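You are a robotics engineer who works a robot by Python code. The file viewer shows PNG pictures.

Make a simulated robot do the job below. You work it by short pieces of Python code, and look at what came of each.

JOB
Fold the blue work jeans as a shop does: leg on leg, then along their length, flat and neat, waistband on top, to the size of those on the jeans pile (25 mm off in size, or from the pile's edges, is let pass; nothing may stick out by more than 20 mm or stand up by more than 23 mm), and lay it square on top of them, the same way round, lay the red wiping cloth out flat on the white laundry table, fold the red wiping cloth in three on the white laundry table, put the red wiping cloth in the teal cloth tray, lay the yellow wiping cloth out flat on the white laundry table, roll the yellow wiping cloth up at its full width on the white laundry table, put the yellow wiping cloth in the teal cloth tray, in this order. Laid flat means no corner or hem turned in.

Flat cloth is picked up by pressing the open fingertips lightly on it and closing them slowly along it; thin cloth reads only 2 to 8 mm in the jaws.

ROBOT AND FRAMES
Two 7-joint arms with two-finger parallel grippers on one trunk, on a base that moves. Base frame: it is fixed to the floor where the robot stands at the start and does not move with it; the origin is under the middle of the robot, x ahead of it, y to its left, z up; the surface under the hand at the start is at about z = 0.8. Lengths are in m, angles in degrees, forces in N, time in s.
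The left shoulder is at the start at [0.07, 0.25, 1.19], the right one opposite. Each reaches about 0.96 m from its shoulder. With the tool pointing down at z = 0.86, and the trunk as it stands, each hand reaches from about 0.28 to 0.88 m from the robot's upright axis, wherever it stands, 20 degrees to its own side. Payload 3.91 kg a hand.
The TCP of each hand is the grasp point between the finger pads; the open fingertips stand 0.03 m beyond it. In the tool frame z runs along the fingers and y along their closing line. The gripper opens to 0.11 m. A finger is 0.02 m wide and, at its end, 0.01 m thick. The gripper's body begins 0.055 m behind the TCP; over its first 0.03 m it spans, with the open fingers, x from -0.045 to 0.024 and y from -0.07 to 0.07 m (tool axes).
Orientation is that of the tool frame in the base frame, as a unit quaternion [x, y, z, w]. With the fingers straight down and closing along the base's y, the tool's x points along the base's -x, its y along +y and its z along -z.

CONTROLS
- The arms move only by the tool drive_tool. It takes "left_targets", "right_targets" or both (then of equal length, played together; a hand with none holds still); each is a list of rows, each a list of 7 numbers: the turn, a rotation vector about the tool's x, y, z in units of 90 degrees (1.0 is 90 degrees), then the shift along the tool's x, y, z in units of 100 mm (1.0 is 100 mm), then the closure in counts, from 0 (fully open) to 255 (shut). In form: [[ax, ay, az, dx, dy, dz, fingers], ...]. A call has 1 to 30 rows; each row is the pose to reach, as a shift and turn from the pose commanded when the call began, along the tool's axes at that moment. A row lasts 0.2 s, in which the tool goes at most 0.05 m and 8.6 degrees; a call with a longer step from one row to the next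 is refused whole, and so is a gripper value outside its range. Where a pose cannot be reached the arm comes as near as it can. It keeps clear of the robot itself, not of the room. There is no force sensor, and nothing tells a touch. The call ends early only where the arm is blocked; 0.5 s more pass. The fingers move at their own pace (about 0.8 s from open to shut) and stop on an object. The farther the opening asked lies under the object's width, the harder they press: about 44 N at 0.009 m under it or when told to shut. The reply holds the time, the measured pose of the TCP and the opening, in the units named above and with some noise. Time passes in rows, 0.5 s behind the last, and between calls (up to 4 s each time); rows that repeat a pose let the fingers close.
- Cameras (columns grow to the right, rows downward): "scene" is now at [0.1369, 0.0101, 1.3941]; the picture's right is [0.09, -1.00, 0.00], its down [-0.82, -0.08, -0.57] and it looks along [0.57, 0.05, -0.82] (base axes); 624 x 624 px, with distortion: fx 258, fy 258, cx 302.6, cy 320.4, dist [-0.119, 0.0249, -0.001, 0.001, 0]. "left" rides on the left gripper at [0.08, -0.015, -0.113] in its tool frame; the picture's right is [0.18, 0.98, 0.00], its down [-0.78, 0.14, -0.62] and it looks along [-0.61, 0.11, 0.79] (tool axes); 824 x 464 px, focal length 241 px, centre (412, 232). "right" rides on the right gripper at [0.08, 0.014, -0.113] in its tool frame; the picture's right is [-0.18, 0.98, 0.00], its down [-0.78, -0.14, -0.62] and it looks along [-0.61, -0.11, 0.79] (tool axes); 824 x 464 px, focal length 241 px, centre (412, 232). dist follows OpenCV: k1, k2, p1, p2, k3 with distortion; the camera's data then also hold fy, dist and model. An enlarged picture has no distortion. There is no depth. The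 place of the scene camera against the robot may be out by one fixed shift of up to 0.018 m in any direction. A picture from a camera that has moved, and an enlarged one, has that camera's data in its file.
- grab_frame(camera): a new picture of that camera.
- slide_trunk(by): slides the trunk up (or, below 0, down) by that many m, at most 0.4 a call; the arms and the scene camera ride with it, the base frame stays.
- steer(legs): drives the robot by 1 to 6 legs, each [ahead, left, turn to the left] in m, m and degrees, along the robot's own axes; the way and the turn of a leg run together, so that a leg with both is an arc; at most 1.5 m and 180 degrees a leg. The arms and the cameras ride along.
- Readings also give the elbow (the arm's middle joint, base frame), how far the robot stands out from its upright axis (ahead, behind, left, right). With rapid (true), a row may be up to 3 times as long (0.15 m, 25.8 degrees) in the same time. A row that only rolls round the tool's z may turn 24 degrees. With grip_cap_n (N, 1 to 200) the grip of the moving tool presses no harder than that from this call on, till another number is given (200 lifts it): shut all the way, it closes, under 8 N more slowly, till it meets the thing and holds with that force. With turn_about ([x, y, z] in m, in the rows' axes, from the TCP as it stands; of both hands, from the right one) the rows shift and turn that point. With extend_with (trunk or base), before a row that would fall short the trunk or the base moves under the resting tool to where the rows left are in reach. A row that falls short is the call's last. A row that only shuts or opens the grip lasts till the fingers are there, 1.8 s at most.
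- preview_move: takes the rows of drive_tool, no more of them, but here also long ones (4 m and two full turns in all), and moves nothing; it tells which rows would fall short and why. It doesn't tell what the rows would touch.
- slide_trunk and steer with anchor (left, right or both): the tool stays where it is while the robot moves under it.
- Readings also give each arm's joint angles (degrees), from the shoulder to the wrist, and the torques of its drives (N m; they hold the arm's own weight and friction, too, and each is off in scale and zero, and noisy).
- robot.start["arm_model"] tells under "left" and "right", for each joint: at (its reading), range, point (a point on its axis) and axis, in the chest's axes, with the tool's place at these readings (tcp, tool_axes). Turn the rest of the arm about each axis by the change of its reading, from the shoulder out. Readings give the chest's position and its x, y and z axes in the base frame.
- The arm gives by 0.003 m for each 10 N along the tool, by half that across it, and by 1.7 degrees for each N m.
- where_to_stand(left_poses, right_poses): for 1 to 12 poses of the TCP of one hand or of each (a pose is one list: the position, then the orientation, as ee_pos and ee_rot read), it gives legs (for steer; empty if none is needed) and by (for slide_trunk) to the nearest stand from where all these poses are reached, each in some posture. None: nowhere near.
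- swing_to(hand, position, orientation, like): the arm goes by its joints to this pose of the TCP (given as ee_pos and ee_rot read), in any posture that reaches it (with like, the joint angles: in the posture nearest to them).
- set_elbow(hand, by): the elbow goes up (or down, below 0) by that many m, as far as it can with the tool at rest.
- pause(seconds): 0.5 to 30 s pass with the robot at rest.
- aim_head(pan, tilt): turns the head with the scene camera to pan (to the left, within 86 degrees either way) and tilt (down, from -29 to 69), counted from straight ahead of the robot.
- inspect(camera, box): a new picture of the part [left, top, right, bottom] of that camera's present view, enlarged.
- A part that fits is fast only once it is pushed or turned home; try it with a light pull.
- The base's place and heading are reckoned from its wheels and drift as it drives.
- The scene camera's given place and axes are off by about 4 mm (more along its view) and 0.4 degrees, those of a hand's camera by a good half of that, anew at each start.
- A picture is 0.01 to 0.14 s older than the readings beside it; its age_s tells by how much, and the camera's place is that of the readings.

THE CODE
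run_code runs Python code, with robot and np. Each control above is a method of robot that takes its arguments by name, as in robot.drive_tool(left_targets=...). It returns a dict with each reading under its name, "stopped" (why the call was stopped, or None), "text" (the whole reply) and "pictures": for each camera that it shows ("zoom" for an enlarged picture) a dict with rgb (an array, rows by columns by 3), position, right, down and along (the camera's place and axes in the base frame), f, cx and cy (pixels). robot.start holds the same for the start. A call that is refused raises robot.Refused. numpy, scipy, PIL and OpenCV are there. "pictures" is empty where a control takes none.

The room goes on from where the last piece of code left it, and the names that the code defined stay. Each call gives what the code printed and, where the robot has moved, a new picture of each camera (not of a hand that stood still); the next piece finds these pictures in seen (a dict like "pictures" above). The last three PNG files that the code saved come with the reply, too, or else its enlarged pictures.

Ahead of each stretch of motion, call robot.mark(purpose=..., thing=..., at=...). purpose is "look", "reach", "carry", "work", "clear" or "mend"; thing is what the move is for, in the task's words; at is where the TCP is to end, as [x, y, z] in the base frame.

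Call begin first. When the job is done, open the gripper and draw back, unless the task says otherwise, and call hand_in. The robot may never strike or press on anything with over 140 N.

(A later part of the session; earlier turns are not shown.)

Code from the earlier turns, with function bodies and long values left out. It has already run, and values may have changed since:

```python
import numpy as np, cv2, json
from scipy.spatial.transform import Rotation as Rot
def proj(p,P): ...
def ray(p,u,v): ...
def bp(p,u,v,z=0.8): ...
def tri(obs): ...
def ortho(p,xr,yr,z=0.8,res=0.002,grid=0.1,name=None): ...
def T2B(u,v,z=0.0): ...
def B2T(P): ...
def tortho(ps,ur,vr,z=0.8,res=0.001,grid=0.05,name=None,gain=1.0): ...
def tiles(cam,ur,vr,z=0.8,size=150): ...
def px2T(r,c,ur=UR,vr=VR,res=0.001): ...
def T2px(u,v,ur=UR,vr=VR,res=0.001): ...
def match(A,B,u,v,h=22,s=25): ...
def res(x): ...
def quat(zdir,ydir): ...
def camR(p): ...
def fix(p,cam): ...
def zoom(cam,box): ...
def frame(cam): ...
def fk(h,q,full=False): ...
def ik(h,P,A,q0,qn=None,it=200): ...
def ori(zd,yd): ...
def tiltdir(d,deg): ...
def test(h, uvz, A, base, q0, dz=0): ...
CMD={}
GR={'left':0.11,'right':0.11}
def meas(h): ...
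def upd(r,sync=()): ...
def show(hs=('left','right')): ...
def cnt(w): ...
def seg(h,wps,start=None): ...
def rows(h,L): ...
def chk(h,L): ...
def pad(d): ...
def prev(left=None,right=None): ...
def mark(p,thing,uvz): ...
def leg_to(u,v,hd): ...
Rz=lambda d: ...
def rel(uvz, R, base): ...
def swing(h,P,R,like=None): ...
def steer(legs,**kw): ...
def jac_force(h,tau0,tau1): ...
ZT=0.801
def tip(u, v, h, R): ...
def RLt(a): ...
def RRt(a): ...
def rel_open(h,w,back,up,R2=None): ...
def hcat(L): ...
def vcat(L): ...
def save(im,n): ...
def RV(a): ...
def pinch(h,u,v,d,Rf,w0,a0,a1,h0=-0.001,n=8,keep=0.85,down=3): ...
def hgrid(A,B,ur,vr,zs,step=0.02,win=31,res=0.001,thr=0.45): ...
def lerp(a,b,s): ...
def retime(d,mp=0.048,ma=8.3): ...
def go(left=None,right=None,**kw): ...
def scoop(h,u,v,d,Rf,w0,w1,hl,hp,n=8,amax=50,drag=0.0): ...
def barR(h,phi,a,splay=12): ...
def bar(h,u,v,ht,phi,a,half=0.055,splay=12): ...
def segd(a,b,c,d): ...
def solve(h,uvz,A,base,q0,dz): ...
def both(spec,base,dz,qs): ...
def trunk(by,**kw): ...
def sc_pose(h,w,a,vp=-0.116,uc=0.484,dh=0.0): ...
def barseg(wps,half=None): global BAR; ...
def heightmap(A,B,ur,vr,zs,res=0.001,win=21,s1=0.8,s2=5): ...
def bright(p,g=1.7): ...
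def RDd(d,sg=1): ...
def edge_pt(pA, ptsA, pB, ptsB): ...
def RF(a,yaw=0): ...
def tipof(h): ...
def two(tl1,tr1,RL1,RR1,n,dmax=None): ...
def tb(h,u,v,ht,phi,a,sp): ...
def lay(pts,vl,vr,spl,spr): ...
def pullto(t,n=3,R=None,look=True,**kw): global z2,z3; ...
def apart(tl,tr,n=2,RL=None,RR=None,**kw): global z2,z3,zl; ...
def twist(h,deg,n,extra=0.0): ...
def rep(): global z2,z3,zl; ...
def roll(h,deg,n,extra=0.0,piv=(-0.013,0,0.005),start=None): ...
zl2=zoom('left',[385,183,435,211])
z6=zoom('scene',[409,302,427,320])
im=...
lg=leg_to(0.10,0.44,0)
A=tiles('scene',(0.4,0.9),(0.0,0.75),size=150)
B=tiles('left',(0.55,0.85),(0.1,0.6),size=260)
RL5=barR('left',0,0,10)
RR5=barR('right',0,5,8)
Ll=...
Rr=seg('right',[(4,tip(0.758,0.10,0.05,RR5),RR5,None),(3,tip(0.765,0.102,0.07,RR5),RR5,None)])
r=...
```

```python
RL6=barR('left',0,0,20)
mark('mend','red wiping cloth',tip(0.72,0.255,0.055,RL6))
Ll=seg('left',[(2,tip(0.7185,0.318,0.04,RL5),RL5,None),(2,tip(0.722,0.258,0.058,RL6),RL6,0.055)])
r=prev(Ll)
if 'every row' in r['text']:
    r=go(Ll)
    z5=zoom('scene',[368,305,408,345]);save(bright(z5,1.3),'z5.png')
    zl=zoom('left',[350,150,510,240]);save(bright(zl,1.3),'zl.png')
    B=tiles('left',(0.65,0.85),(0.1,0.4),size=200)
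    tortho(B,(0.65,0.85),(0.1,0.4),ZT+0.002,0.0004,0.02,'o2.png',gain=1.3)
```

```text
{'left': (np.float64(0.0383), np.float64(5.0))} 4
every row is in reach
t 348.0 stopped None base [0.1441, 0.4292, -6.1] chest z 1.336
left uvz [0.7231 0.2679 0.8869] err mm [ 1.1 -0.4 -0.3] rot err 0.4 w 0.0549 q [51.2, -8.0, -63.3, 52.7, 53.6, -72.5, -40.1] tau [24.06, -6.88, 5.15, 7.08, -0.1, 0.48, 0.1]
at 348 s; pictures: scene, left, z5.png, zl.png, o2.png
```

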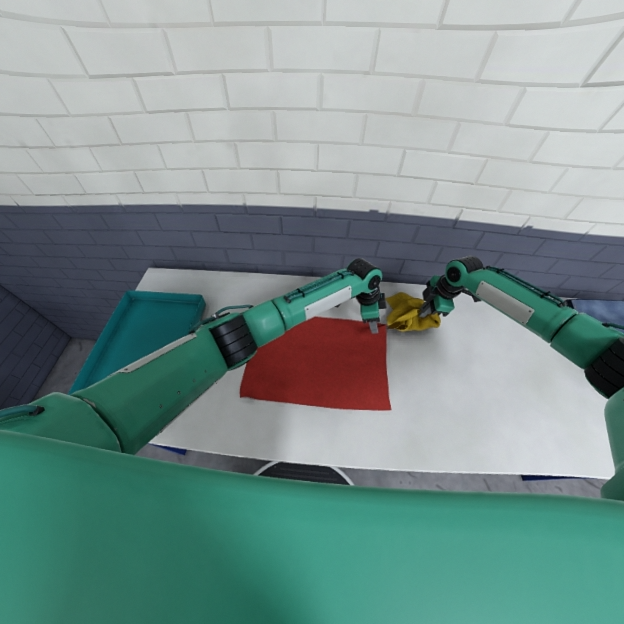

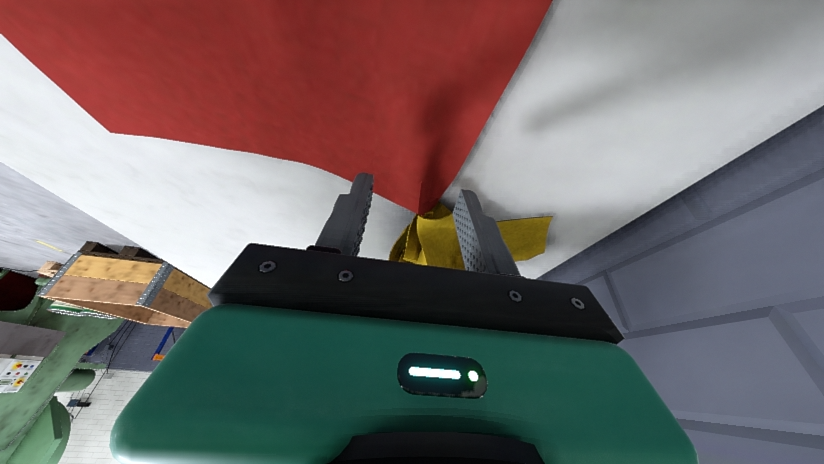

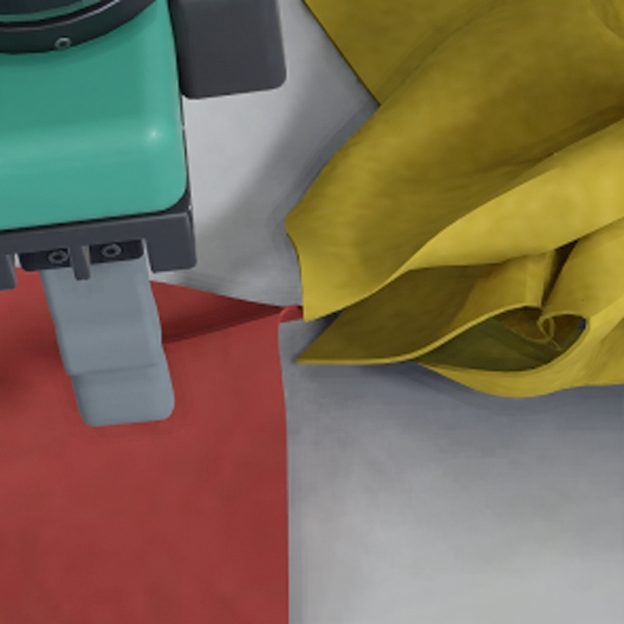

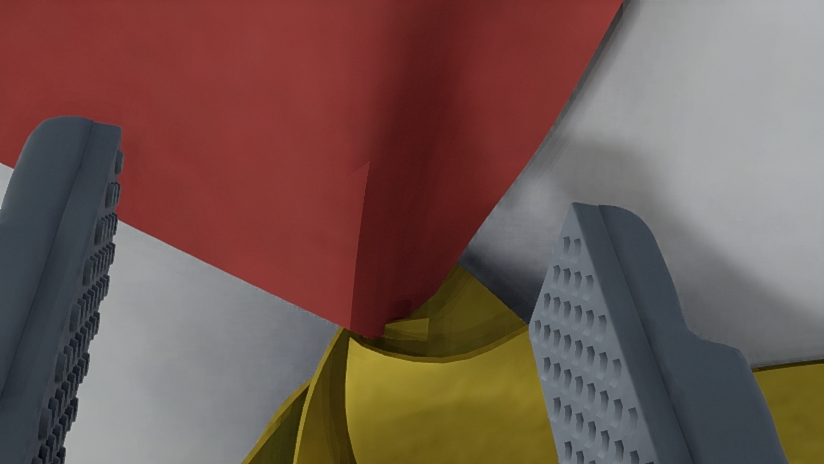

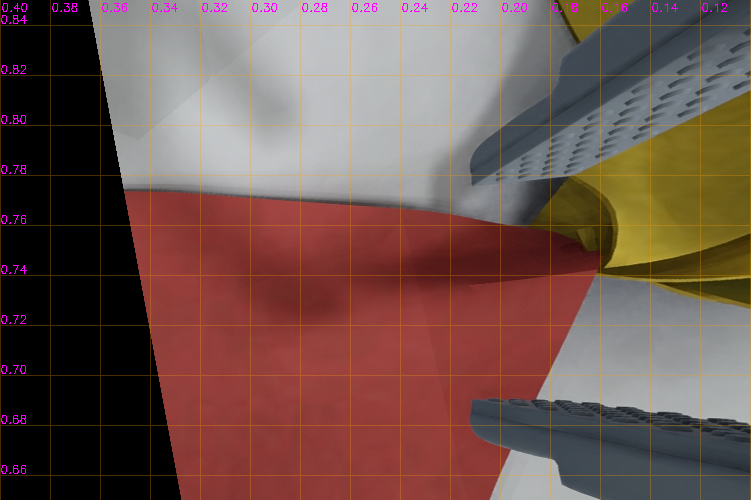

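```python
mark('mend','red wiping cloth',tip(0.735,0.235,0.0,RL5))
Ll=seg('left',[(2,tip(0.727,0.24,0.02,RL5),RL5,0.05),(2,tip(0.727,0.237,0.0005,RL5),RL5,0.05),(1,None,None,None),(4,tip(0.736,0.237,0.0005,RL5),RL5,0.068)])
Rr=seg('right',[(3,tip(0.762,0.102,0.05,RR5),RR5,None),(2,None,None,None),(4,tip(0.752,0.095,0.022,RR5),RR5,None)])
r=prev(Ll,Rr)
if 'every row' in r['text']:
    r=go(Ll,Rr)
    z5=zoom('scene',[362,300,412,350]);save(bright(z5,1.3),'z5.png')
    zl=zoom('left',[330,150,530,262]);save(bright(zl,1.3),'zl.png')
```

```text
{'left': (np.float64(0.0259), np.float64(5.0)), 'right': (np.float64(0.0119), 0)} 9
left hand would fall short: row 4, 5, 6, 7, 8, 9 (row 4: the arm would meet the robot's body; short by 0.007 m and 0.0 degrees; the last pose is in reach with the trunk moved by -0.05 m; with extend_with the robot looks for a place from which the rows are in reach)
at 348 s; pictures: scene
```

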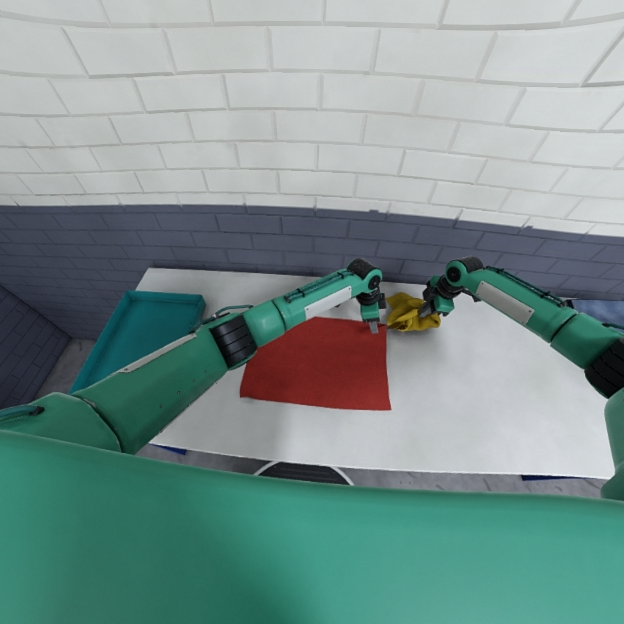

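```python
RL7=barR('left',0,0,23)
mark('mend','red wiping cloth',tip(0.735,0.235,0.0,RL7))
Ll=seg('left',[(2,tip(0.727,0.238,0.02,RL7),RL7,0.05),(2,tip(0.727,0.234,0.0025,RL7),RL7,0.05),(1,None,None,None),(4,tip(0.736,0.234,0.0025,RL7),RL7,0.068)])
r=prev(Ll,Rr)
if 'every row' in r['text']:
    r=go(Ll,Rr)
    z5=zoom('scene',[362,300,412,350]);save(bright(z5,1.3),'z5.png')
    zl=zoom('left',[330,150,530,262]);save(bright(zl,1.3),'zl.png')
```

```text
{'left': (np.float64(0.0255), np.float64(1.5)), 'right': (np.float64(0.0119), 0)} 9
every row is in reach
t 350.4 stopped None base [0.1441, 0.4292, -6.1] chest z 1.3363
left uvz [0.7359 0.2452 0.8343] err mm [-0.1 -0.5  3.2] rot err 0.2 w 0.0677 q [51.3, -16.0, -60.9, 33.0, 55.8, -61.9, -51.8] tau [21.93, -5.94, 2.53, 4.43, -0.46, 0.33, 0.03]
right uvz [0.7498 0.0904 0.853 ] err mm [ 0.4 -0.4  0.4] rot err 0.4 w 0.0033 q [56.3, 45.3, -79.3, 72.1, 76.6, -61.6, -64.6] tau [22.18, 7.82, 7.96, 0.33, -0.07, -0.1, -0.24]
at 350 s; pictures: scene, right, left, z5.png, zl.png
```

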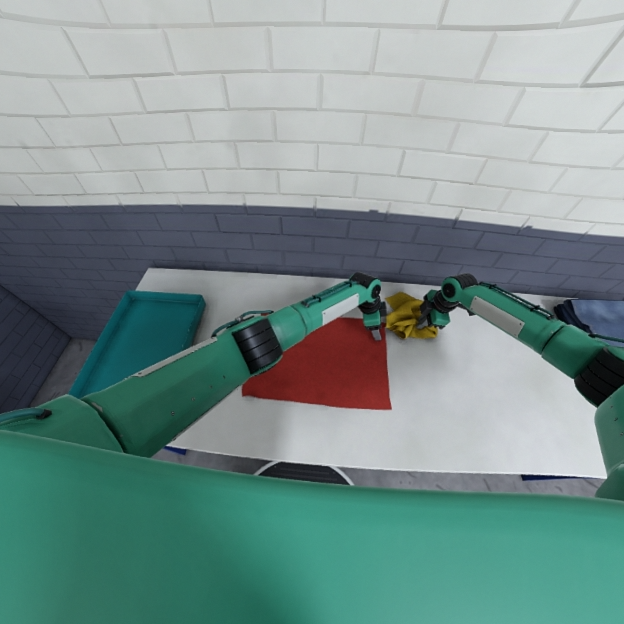

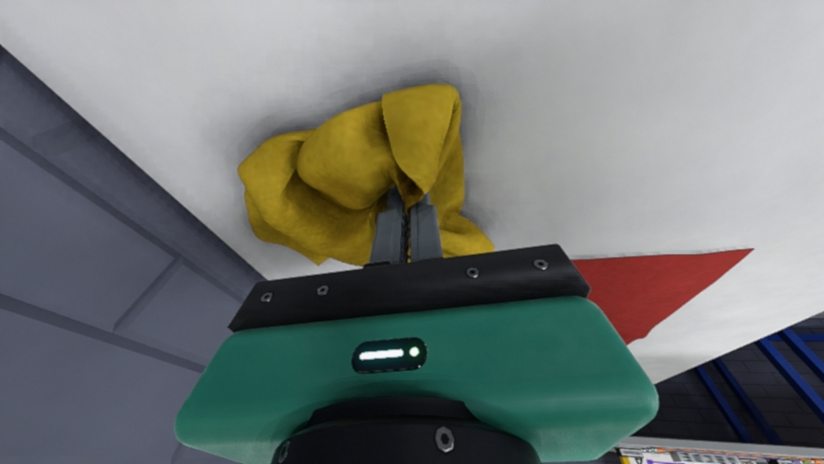

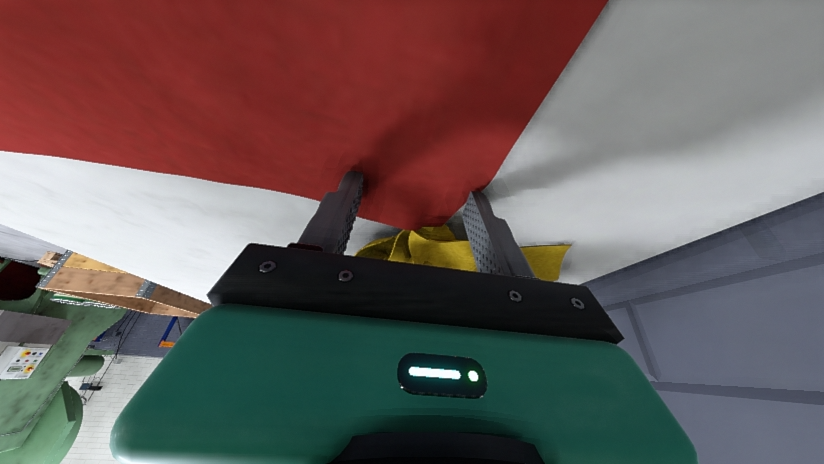

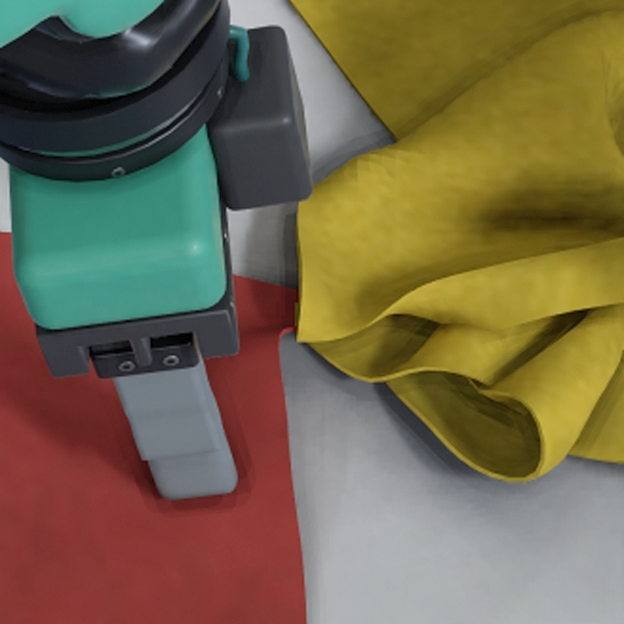

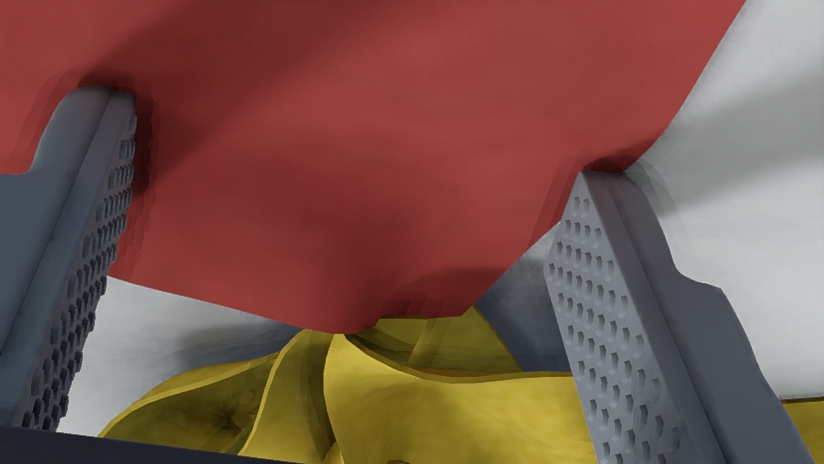

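```python
mark('clear','red wiping cloth',tip(0.735,0.64,0.09,RV(0)))
Ll=seg('left',[(2,tip(0.736,0.24,0.06,RL7),RL7,None),(13,tip(0.735,0.645,0.09,RV(0)),RV(0),0.036)])
Rr=seg('right',[(2,None,None,0.04),(3,tip(0.73,0.10,0.11,RR5),RR5,0.04),(14,tip(0.48,0.645,0.09,RV(0)),RV(0),0.036)])
r=prev(Ll,Rr)
if 'every row' in r['text']:
    r=go(Ll,Rr)
    A=tiles('scene',(0.4,0.9),(0.0,0.75),size=150)
    tortho(A,(0.4,0.9),(0.0,0.75),ZT+0.002,0.001,0.05,'o.png',gain=1.2)
    BL=tiles('left',(0.6,0.82),(0.5,0.72),size=260);BR=tiles('right',(0.4,0.62),(0.5,0.72),size=260)
    save(hcat([tortho(BL,(0.6,0.82),(0.5,0.72),ZT+0.002,0.0004,0.02,gain=1.3),tortho(BR,(0.4,0.62),(0.5,0.72),ZT+0.002,0.0004,0.02,gain=1.3)]),'o2.png')
```

```text
{'left': (np.float64(0.0522), np.float64(7.1)), 'right': (np.float64(0.073), np.float64(6.5))} 19
every row is in reach
t 355.9 stopped None base [0.1441, 0.4292, -6.1] chest z 1.3351
left uvz [0.7357 0.646  0.9201] err mm [ 0.7  1.  -0.9] rot err 0.0 w 0.0356 q [42.7, 25.7, -46.5, 82.0, 45.7, -98.0, 36.2] tau [22.58, 4.25, 6.75, 6.52, -0.19, 0.11, 0.14]
right uvz [0.4808 0.6458 0.9201] err mm [ 0.8  0.8 -0.9] rot err 0.2 w 0.0371 q [46.8, -9.5, -82.8, 85.4, 45.7, -98.4, 88.7] tau [17.34, -9.56, 6.18, 5.01, -0.22, -0.26, -0.24]
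at 356 s; pictures: scene, right, left, o.png, o2.png
```

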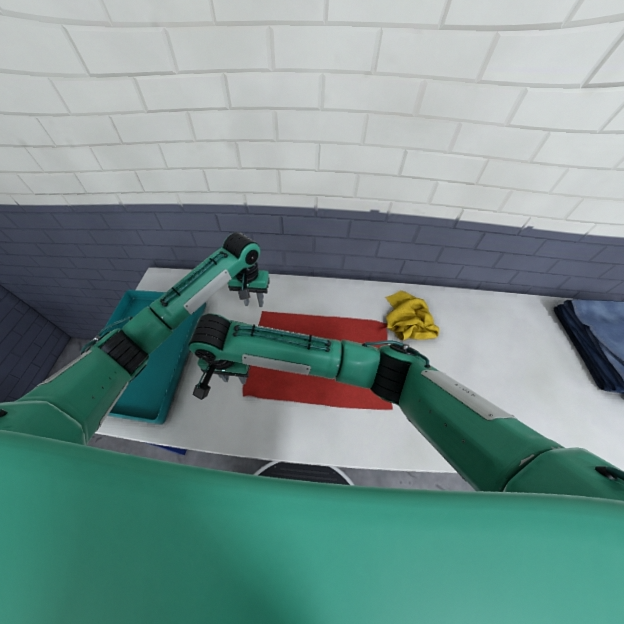

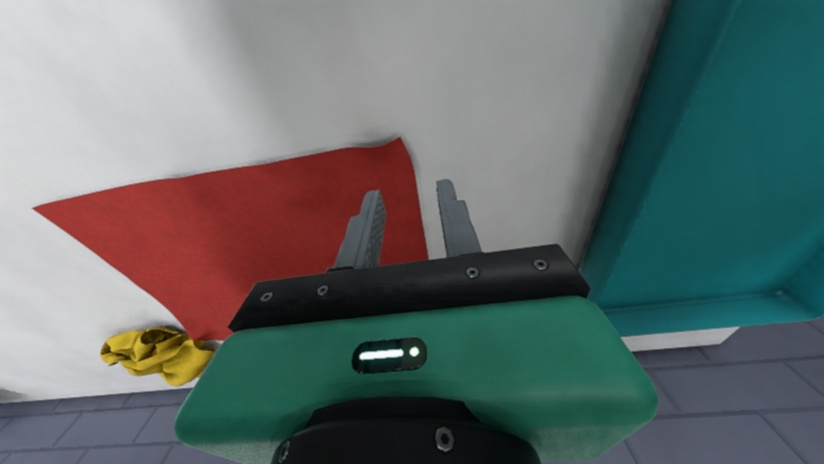

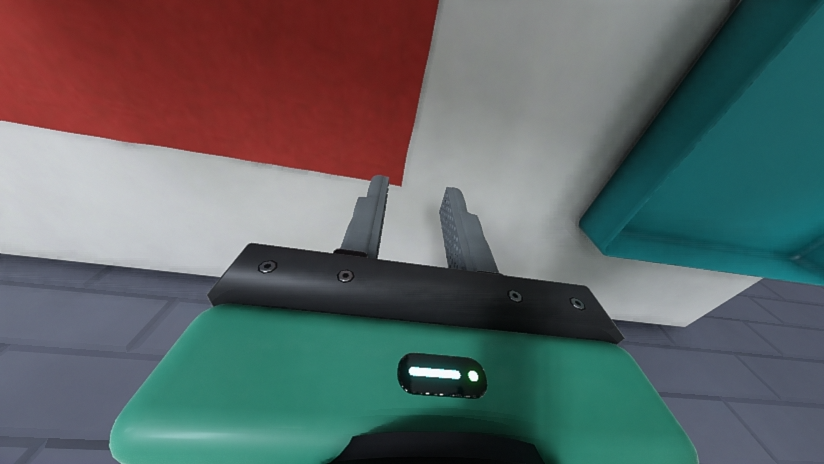

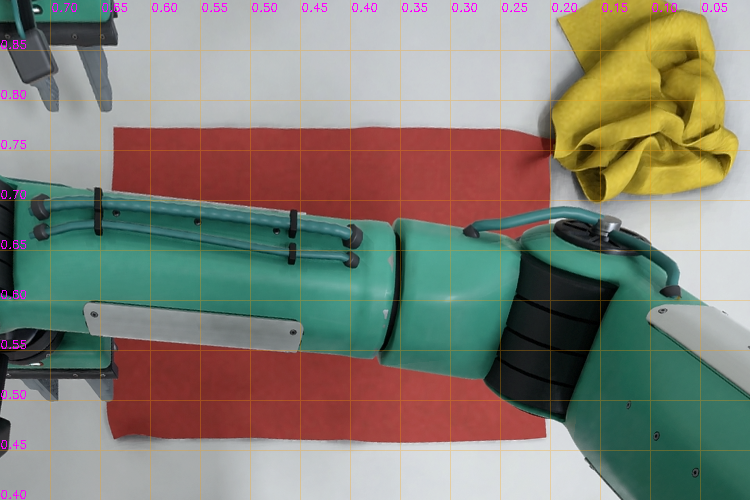

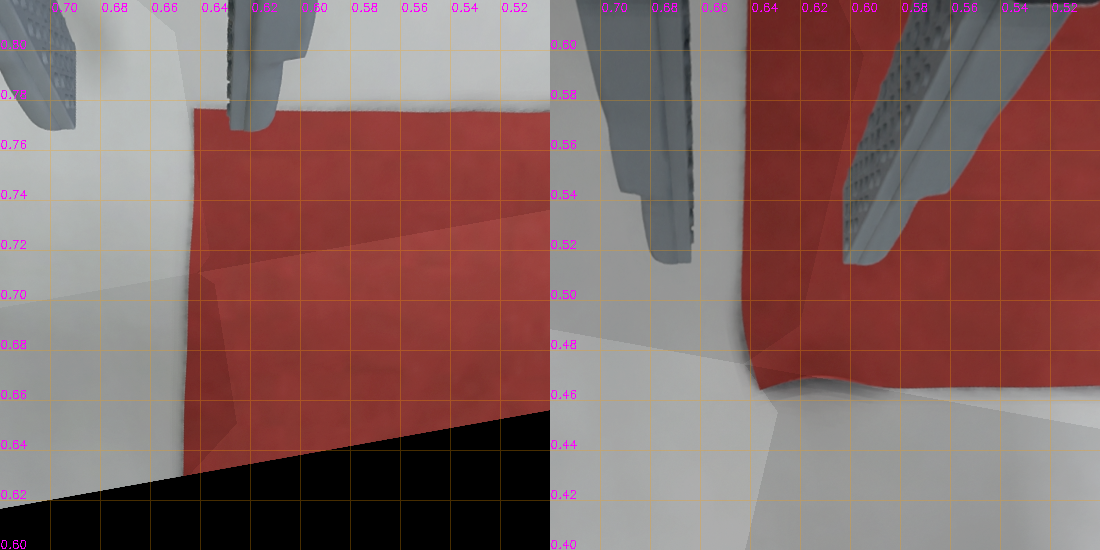

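```python
z5=zoom('scene',[368,308,404,344]);save(bright(z5,1.3),'z5.png')
z2=zoom('right',[160,310,240,355]);save(bright(z2,1.5),'z2.png')
z4=zoom('right',[340,115,440,171]);save(bright(z4,1.4),'z4.png')
z6=zoom('scene',[230,380,266,416])
f=frame('right');print(proj(f,T2B(0.76,0.205,ZT)))
```

```text
[207.35798537 339.58523382]
at 356 s; pictures: z5.png, z2.png, z4.png
```

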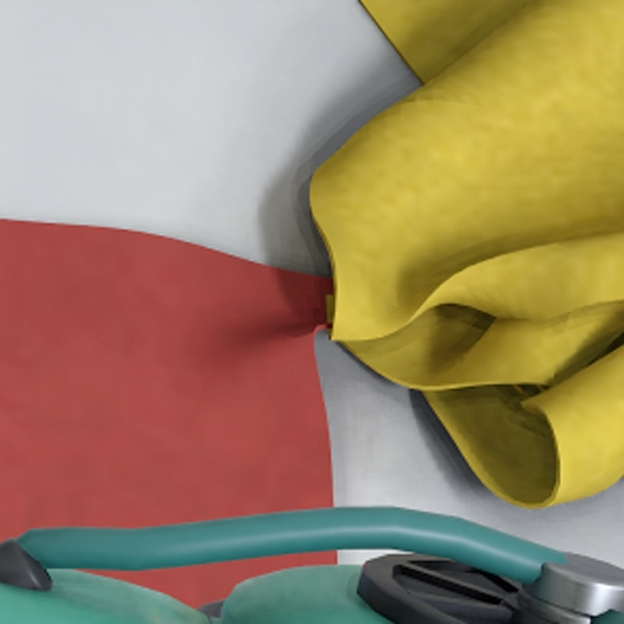

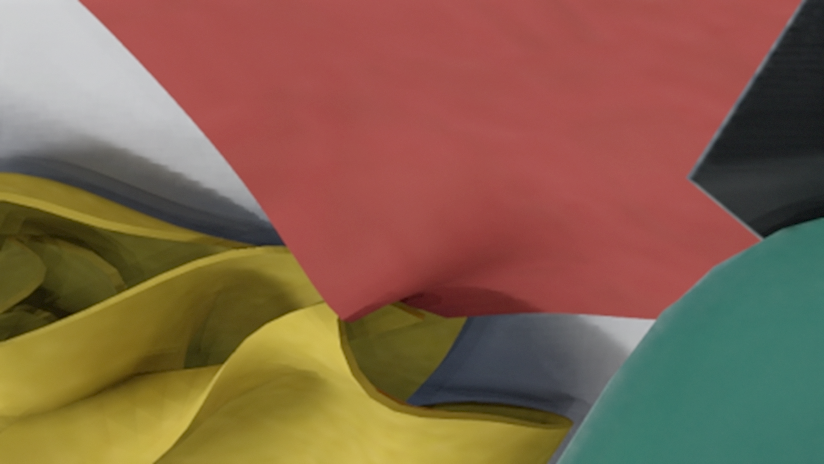

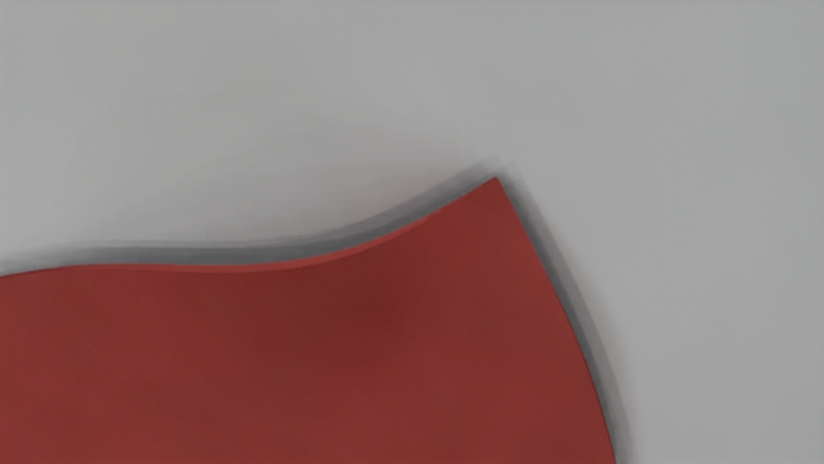

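```python
X,e=tri([(z2,343,320),(z5,325,328)]);print('joint',B2T(X).round(4),e)
X,e=tri([(z2,447,318),(z5,333,276)]);print('corner',B2T(X).round(4),e)
save(bright(z6,1.3),'z6.png')
print(B2T(bp(z4,497,178,ZT+0.002)),z4['position'],B2T(z4['position']))
for hh in(0.002,0.006,0.01,0.014): print(hh,B2T(bp(z4,290,262,ZT+hh)).round(4))
```

```text
joint [0.7394 0.202  0.8136] [0.0007396102946462044, 0.0007396102946464542]
corner [0.7636 0.1939 0.8007] [0.00022430160082086986, 0.00022430160082084036]
[0.46418265 0.63628966 0.803     ] [0.46640644 0.61344733 1.03466133] [0.4003035  0.65849047 1.03466133]
0.002 [0.4691 0.6108 0.803 ]
0.006 [0.4679 0.6116 0.807 ]
0.01 [0.4667 0.6124 0.811 ]
0.014 [0.4656 0.6132 0.815 ]
at 356 s; pictures: z6.png
```

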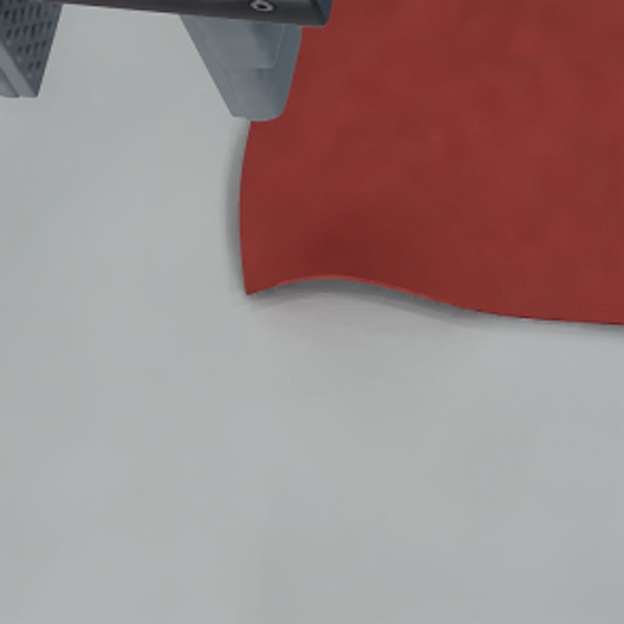

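```python
mark('reach','red wiping cloth',tip(0.754,0.63,0,RV(0)))
Ll=pinch('left',0.754,0.634,(0,-1),RV,0.036,0,0,h0=-0.002,n=8,keep=0.3,down=4)
Rr=pinch('right',0.487,0.634,(0,-1),RV,0.036,0,0,h0=-0.002,n=8,keep=0.3,down=4)
Ll+=seg('left',[(2,tip(0.754,0.627,0.022,RV(0)),None,None)],start=Ll[-1]);Rr+=seg('right',[(2,tip(0.487,0.627,0.022,RV(0)),None,None)],start=Rr[-1])
r=prev(Ll,Rr)
if 'every row' in r['text']:
    r=go(Ll,Rr)
    zl=zoom('left',[340,130,500,220]);save(bright(zl,1.3),'zl.png')
    z2=zoom('right',[330,130,490,220]);save(bright(z2,1.5),'z2.png')
```

```text
{'left': (np.float64(0.0236), np.float64(0.0)), 'right': (np.float64(0.0232), np.float64(0.0))} 15
every row is in reach
t 366.0 stopped None base [0.1441, 0.4292, -6.1] chest z 1.3353
left uvz [0.7538 0.6262 0.8517] err mm [-0.2 -0.8 -1.3] rot err 0.4 w 0.0003 q [42.1, 19.9, -48.4, 69.4, 41.9, -89.8, 32.5] tau [23.56, 2.98, 5.63, 6.22, -0.27, 0.14, 0.1]
right uvz [0.4869 0.6278 0.8518] err mm [-0.1  0.8 -1.2] rot err 0.3 w 0.0019 q [43.9, -7.0, -86.4, 80.9, 43.0, -91.0, 85.9] tau [17.32, -8.31, 6.05, 4.73, -0.14, -0.25, -0.11]
at 366 s; pictures: scene, right, left, zl.png, z2.png
```

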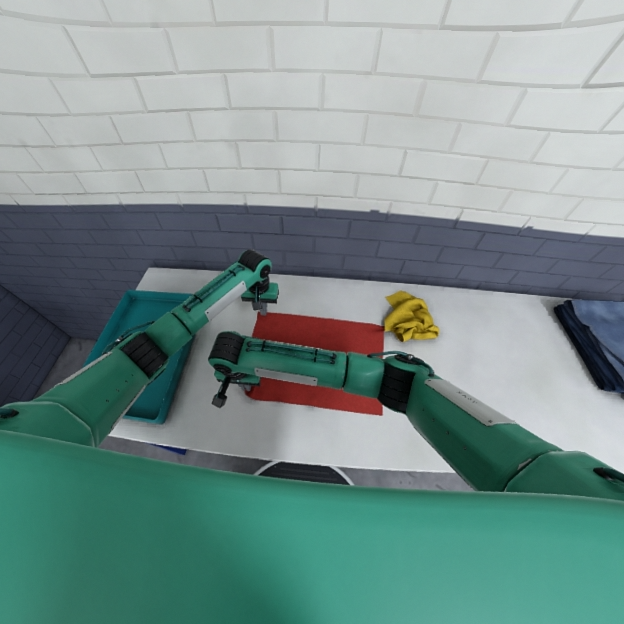

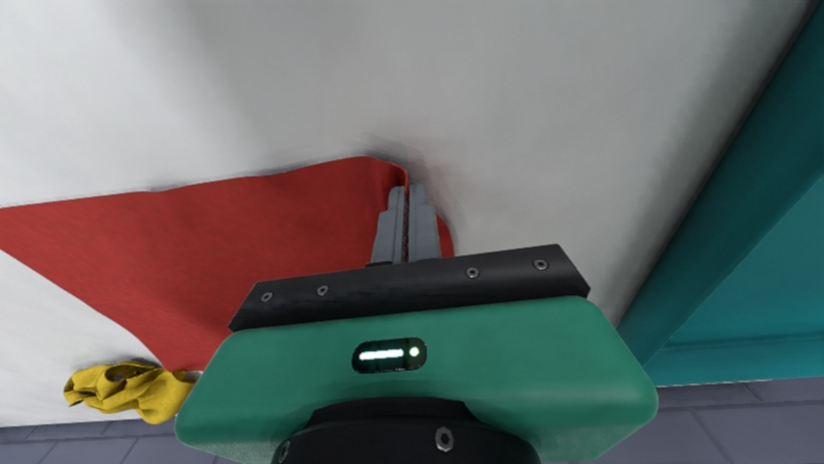

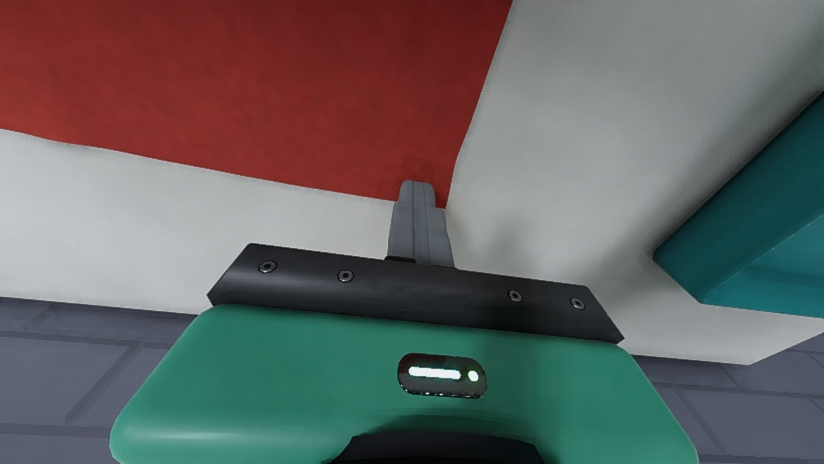

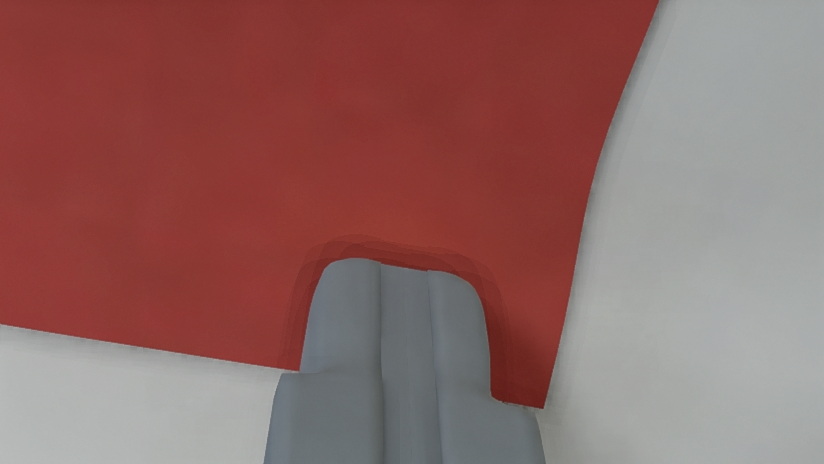

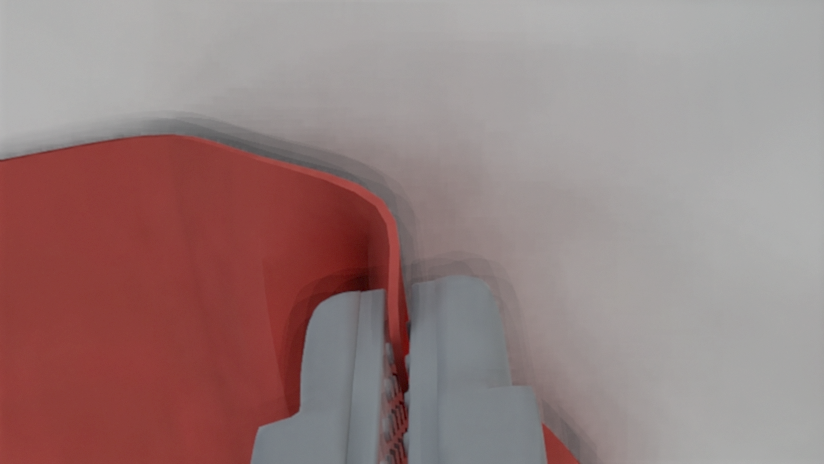

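```python
for q in[(545,408),(575,280),(600,165),(660,0),(0,325),(297,370)]: print(q,B2T(bp(zl,*q,ZT+0.002)).round(4))
A=tiles('scene',(0.4,0.9),(0.0,0.75),size=150)
tortho(A,(0.4,0.9),(0.0,0.75),ZT+0.002,0.001,0.05,'o.png',gain=1.2)
```

```text
(545, 408) [0.7729 0.657  0.803 ]
(575, 280) [0.7511 0.6556 0.803 ]
(600, 165) [0.734  0.6542 0.803 ]
(660, 0) [0.7121 0.6555 0.803 ]
(0, 325) [0.7729 0.574  0.803 ]
(297, 370) [0.7729 0.6182 0.803 ]
at 366 s; pictures: o.png
```

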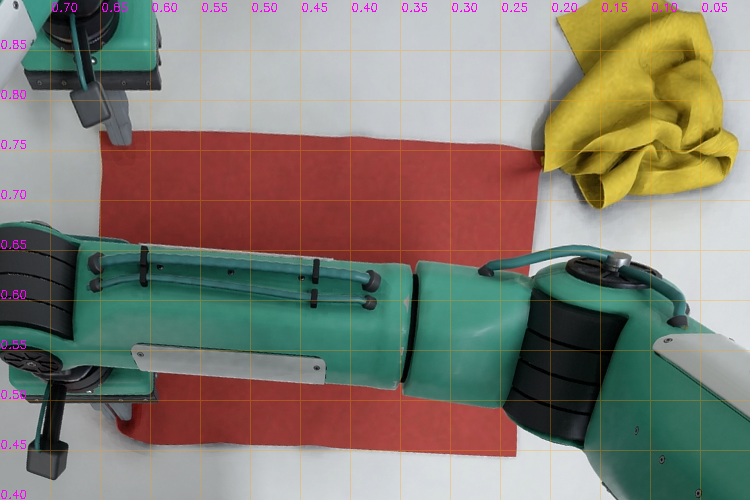

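```python
mark('mend','red wiping cloth',tip(0.751,0.612,0.02,RV(0)))
Ll=seg('left',[(2,tip(0.751,0.6285,0.012,RV(0)),None,0.041)])
CMD0=dict(CMD);GR0=dict(GR);CMD['left']=Ll[-1][:2];GR['left']=Ll[-1][2]
Ll+=pinch('left',0.751,0.6285,(0,-1),RV,0.041,0,0,h0=-0.002,n=9,keep=0.9,down=2)
CMD.update(CMD0);GR.update(GR0)
Ll+=seg('left',[(2,tip(0.751,0.611,0.02,RV(0)),None,None)],start=Ll[-1])
r=prev(Ll)
if 'every row' in r['text']:
    r=go(Ll)
    zl=zoom('left',[340,130,500,220]);save(bright(zl,1.3),'zl.png')
    z5=zoom('scene',[235,285,295,345]);save(bright(z5,1.3),'z5.png')
```

```text
{'left': (np.float64(0.011), 0)} 16
every row is in reach
t 369.8 stopped None base [0.1441, 0.4292, -6.1] chest z 1.3353
left uvz [0.7514 0.61   0.8502] err mm [ 0.4 -1.  -0.8] rot err 0.2 w 0.0016 q [41.6, 18.6, -48.5, 69.9, 40.7, -89.9, 33.7] tau [23.61, 2.12, 5.97, 6.58, -0.28, 0.24, 0.02]
at 370 s; pictures: scene, left, zl.png, z5.png
```

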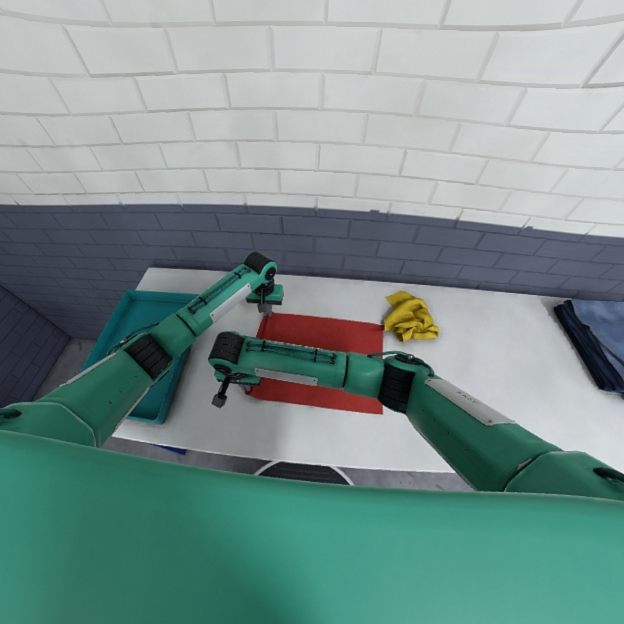

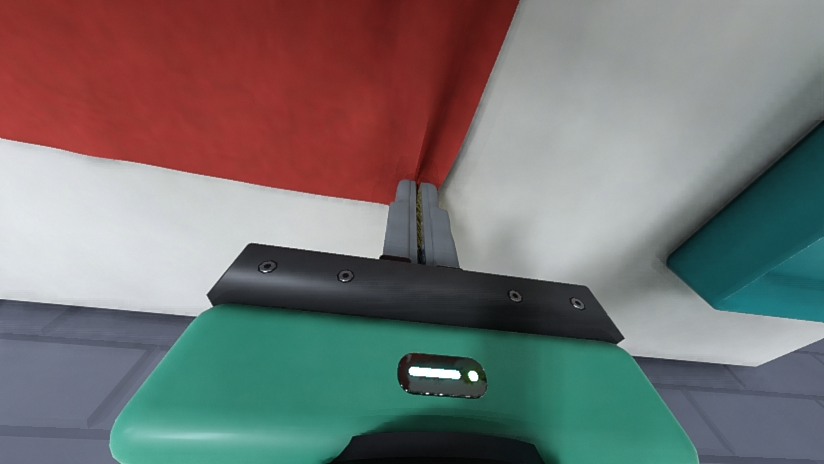

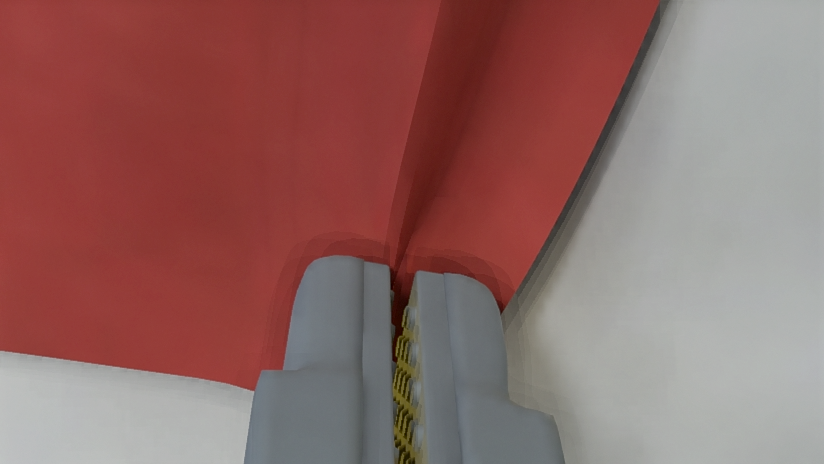

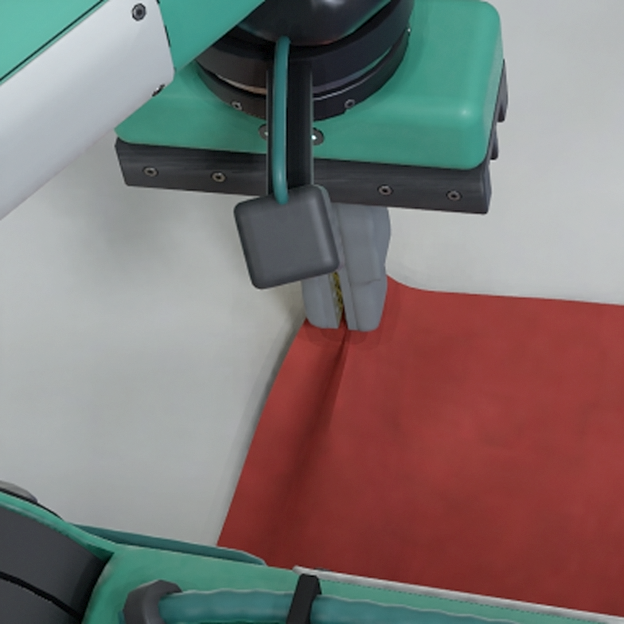

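```python
def arc(h,u0,u1,v0,v1,sg,hmax=0.078,hend=0.014,aend=45,n=(4,4,4,3)):
    w=[]
    for k,(s,ht,a) in zip(n,[(0.2,hmax*0.75,0),(0.55,hmax,15),(0.88,hmax*0.55,38),(1.0,hend,aend)]):
        R=RV(sg*a);w.append((k,tip(u0+(u1-u0)*s,v0+(v1-v0)*s,ht,R),R,None))
    return seg(h,w)
Ll=arc('left',0.751,0.744,0.611,0.413,1);Rr=arc('right',0.487,0.478,0.627,0.433,1)
r=prev(Ll,Rr)
if 'every row' in r['text']:
    mark('work','red wiping cloth',B2T(Ll[-1][0]))
    r=go(Ll,Rr)
    A=tiles('scene',(0.4,0.9),(0.0,0.75),size=150)
    tortho(A,(0.4,0.9),(0.0,0.75),ZT+0.002,0.001,0.05,'o.png',gain=1.2)
```

```text
{'left': (np.float64(0.0238), np.float64(5.8)), 'right': (np.float64(0.0235), np.float64(5.8))} 15
left hand would fall short: row 12, 13, 14, 15 (row 12: the arm would meet the robot's body; short by 0.004 m and 1.0 degrees; the last pose is in reach with the trunk moved by -0.15 m; with extend_with the robot looks for a place from which the rows are in reach)
at 370 s; pictures: scene
```

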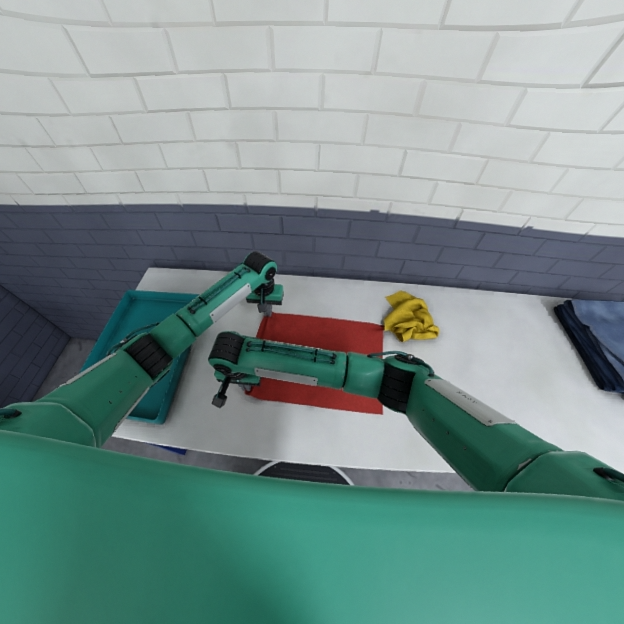

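```python
def RVf(a,f): return RV(a)@Rot.from_rotvec([0,-np.radians(f),0]).as_matrix()
print(RVf(0,20)[:,2])
def arc(h,u0,u1,v0,v1,sg,hmax=0.078,hend=0.014,aend=45,f=0,n=(4,4,4,3)):
    w=[]
    for k,(s,ht,a,ff) in zip(n,[(0.2,hmax*0.75,0,0.2),(0.55,hmax,aend/3,0.6),(0.88,hmax*0.55,aend*0.85,1),(1.0,hend,aend,1)]):
        R=RVf(sg*a,f*ff);w.append((k,tip(u0+(u1-u0)*s,v0+(v1-v0)*s,ht,R),R,None))
    return seg(h,w)
for a,f in((40,12),(35,10),(35,0),(40,20),(30,0)):
    Ll=arc('left',0.751,0.744,0.611,0.413,1,aend=a,f=f);print(a,f);r=prev(Ll,Rr)
```

```text
[ 0.34017759 -0.03545399 -0.93969262]
40 12
{'left': (np.float64(0.0234), np.float64(5.3)), 'right': (np.float64(0.0235), np.float64(5.8))} 15
left hand would fall short: row 15 (row 15: the arm would meet the robot's body; short by 0.009 m and 1.0 degrees; the last pose is in reach with the trunk moved by -0.15 m; with extend_with the robot looks for a place from which the rows are in reach)
35 10
{'left': (np.float64(0.0231), np.float64(4.6)), 'right': (np.float64(0.0235), np.float64(5.8))} 15
every row is in reach
35 0
{'left': (np.float64(0.023), np.float64(4.5)), 'right': (np.float64(0.0235), np.float64(5.8))} 15
left hand would fall short: row 14, 15 (row 14: the arm would meet the robot's body; short by 0.009 m and 1.0 degrees; the last pose is in reach with the trunk moved by -0.05 m; with extend_with the robot looks for a place from which the rows are in reach)
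40 20
{'left': (np.float64(0.0234), np.float64(5.5)), 'right': (np.float64(0.0235), np.float64(5.8))} 15
every row is in reach
30 0
{'left': (np.float64(0.0226), np.float64(3.9)), 'right': (np.float64(0.0235), np.float64(5.8))} 15
left hand would fall short: row 15 (row 15: the arm would meet the robot's body; short by 0.008 m and 1.0 degrees; the last pose is in reach with the trunk moved by -0.05 m; with extend_with the robot looks for a place from which the rows are in reach)
at 370 s; pictures: scene
```

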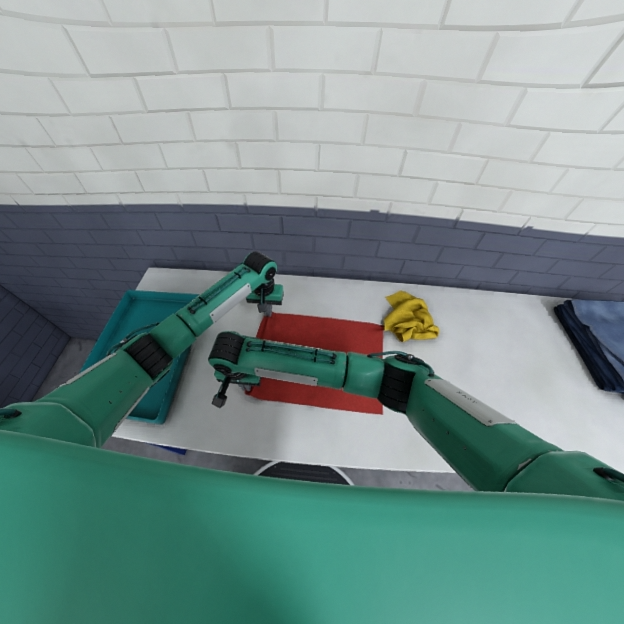

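```python
Ll=arc('left',0.751,0.744,0.611,0.413,1,aend=38,f=18,hend=0.015)
r=prev(Ll,Rr)
if 'every row' in r['text']:
    mark('work','red wiping cloth',B2T(Ll[-1][0]))
    r=go(Ll,Rr)
    A=tiles('scene',(0.4,0.9),(0.0,0.75),size=150)
    tortho(A,(0.4,0.9),(0.0,0.75),ZT+0.002,0.001,0.05,'o.png',gain=1.2)
```

```text
{'left': (np.float64(0.0233), np.float64(5.2)), 'right': (np.float64(0.0235), np.float64(5.8))} 15
every row is in reach
t 374.0 stopped None base [0.1441, 0.4292, -6.1] chest z 1.337
left uvz [0.7349 0.3949 0.8377] err mm [ 0.2 -0.5 -0.8] rot err 0.3 w 0.0016 q [49.7, -15.1, -76.2, 39.4, 10.2, -95.5, 52.5] tau [23.34, -9.24, 3.32, 5.12, -0.97, -0.09, 0.01]
right uvz [0.4794 0.4113 0.8358] err mm [ 1.4 -0.5 -0.4] rot err 0.3 w 0.0019 q [27.4, 39.4, -73.9, 108.1, 63.2, -39.8, 52.8] tau [12.84, 4.66, 4.84, 6.15, 0.2, 0.04, -0.16]
at 374 s; pictures: scene, right, left, o.png
```

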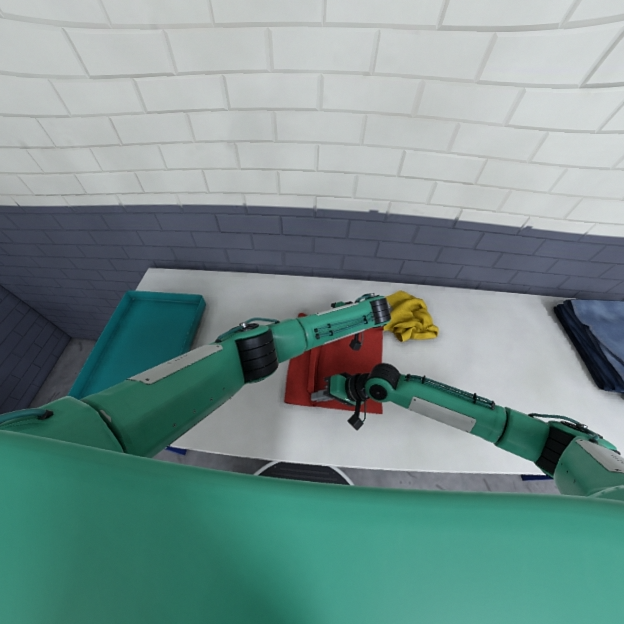

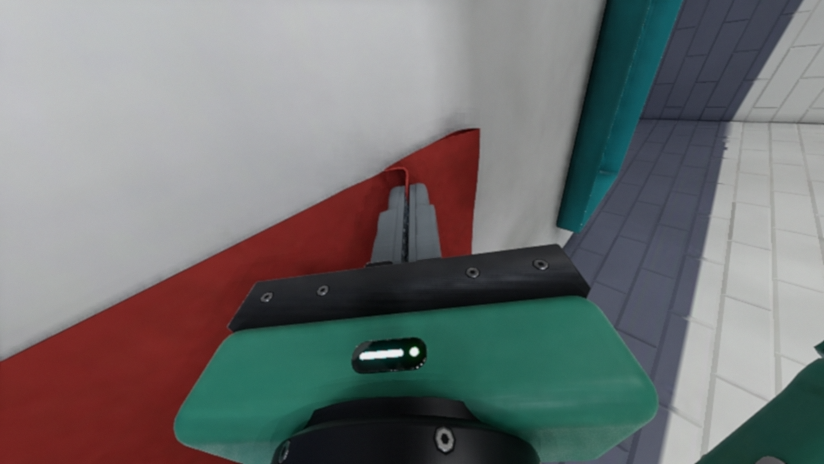

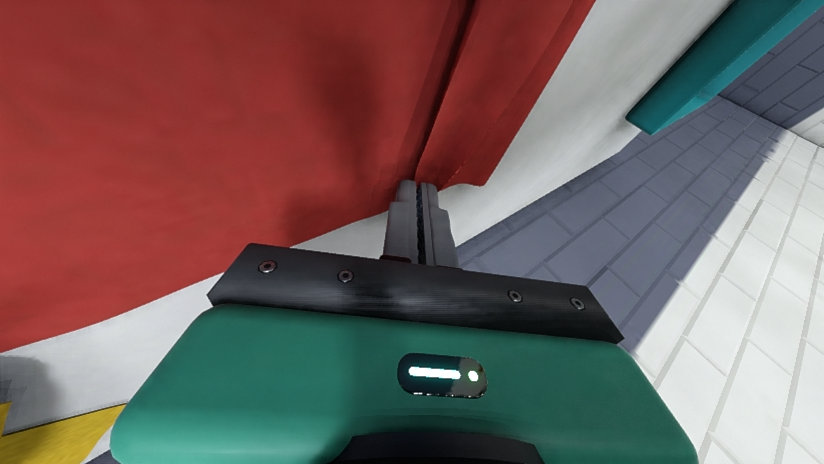

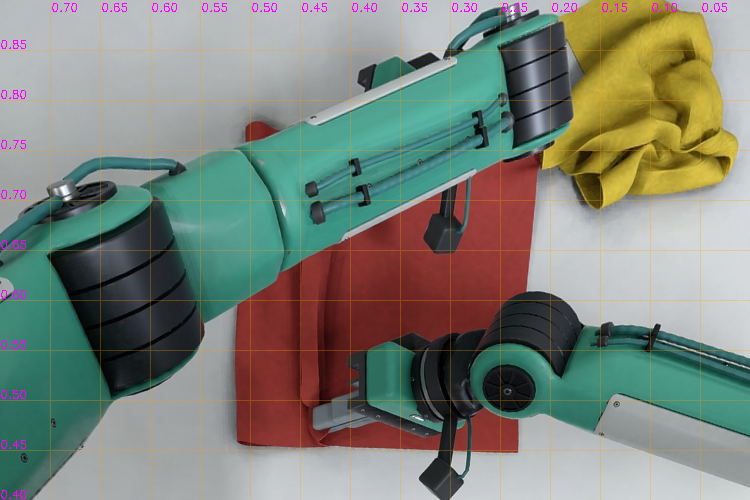

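```python
z2=zoom('right',[340,115,500,205]);save(bright(z2,1.5),'z2.png')
z5=zoom('scene',[275,335,355,415]);save(bright(z5,1.4),'z5.png')
zl=zoom('left',[300,20,620,200]);save(bright(zl,1.3),'zl.png')
```

```text
at 374 s; pictures: z2.png, z5.png, zl.png
```

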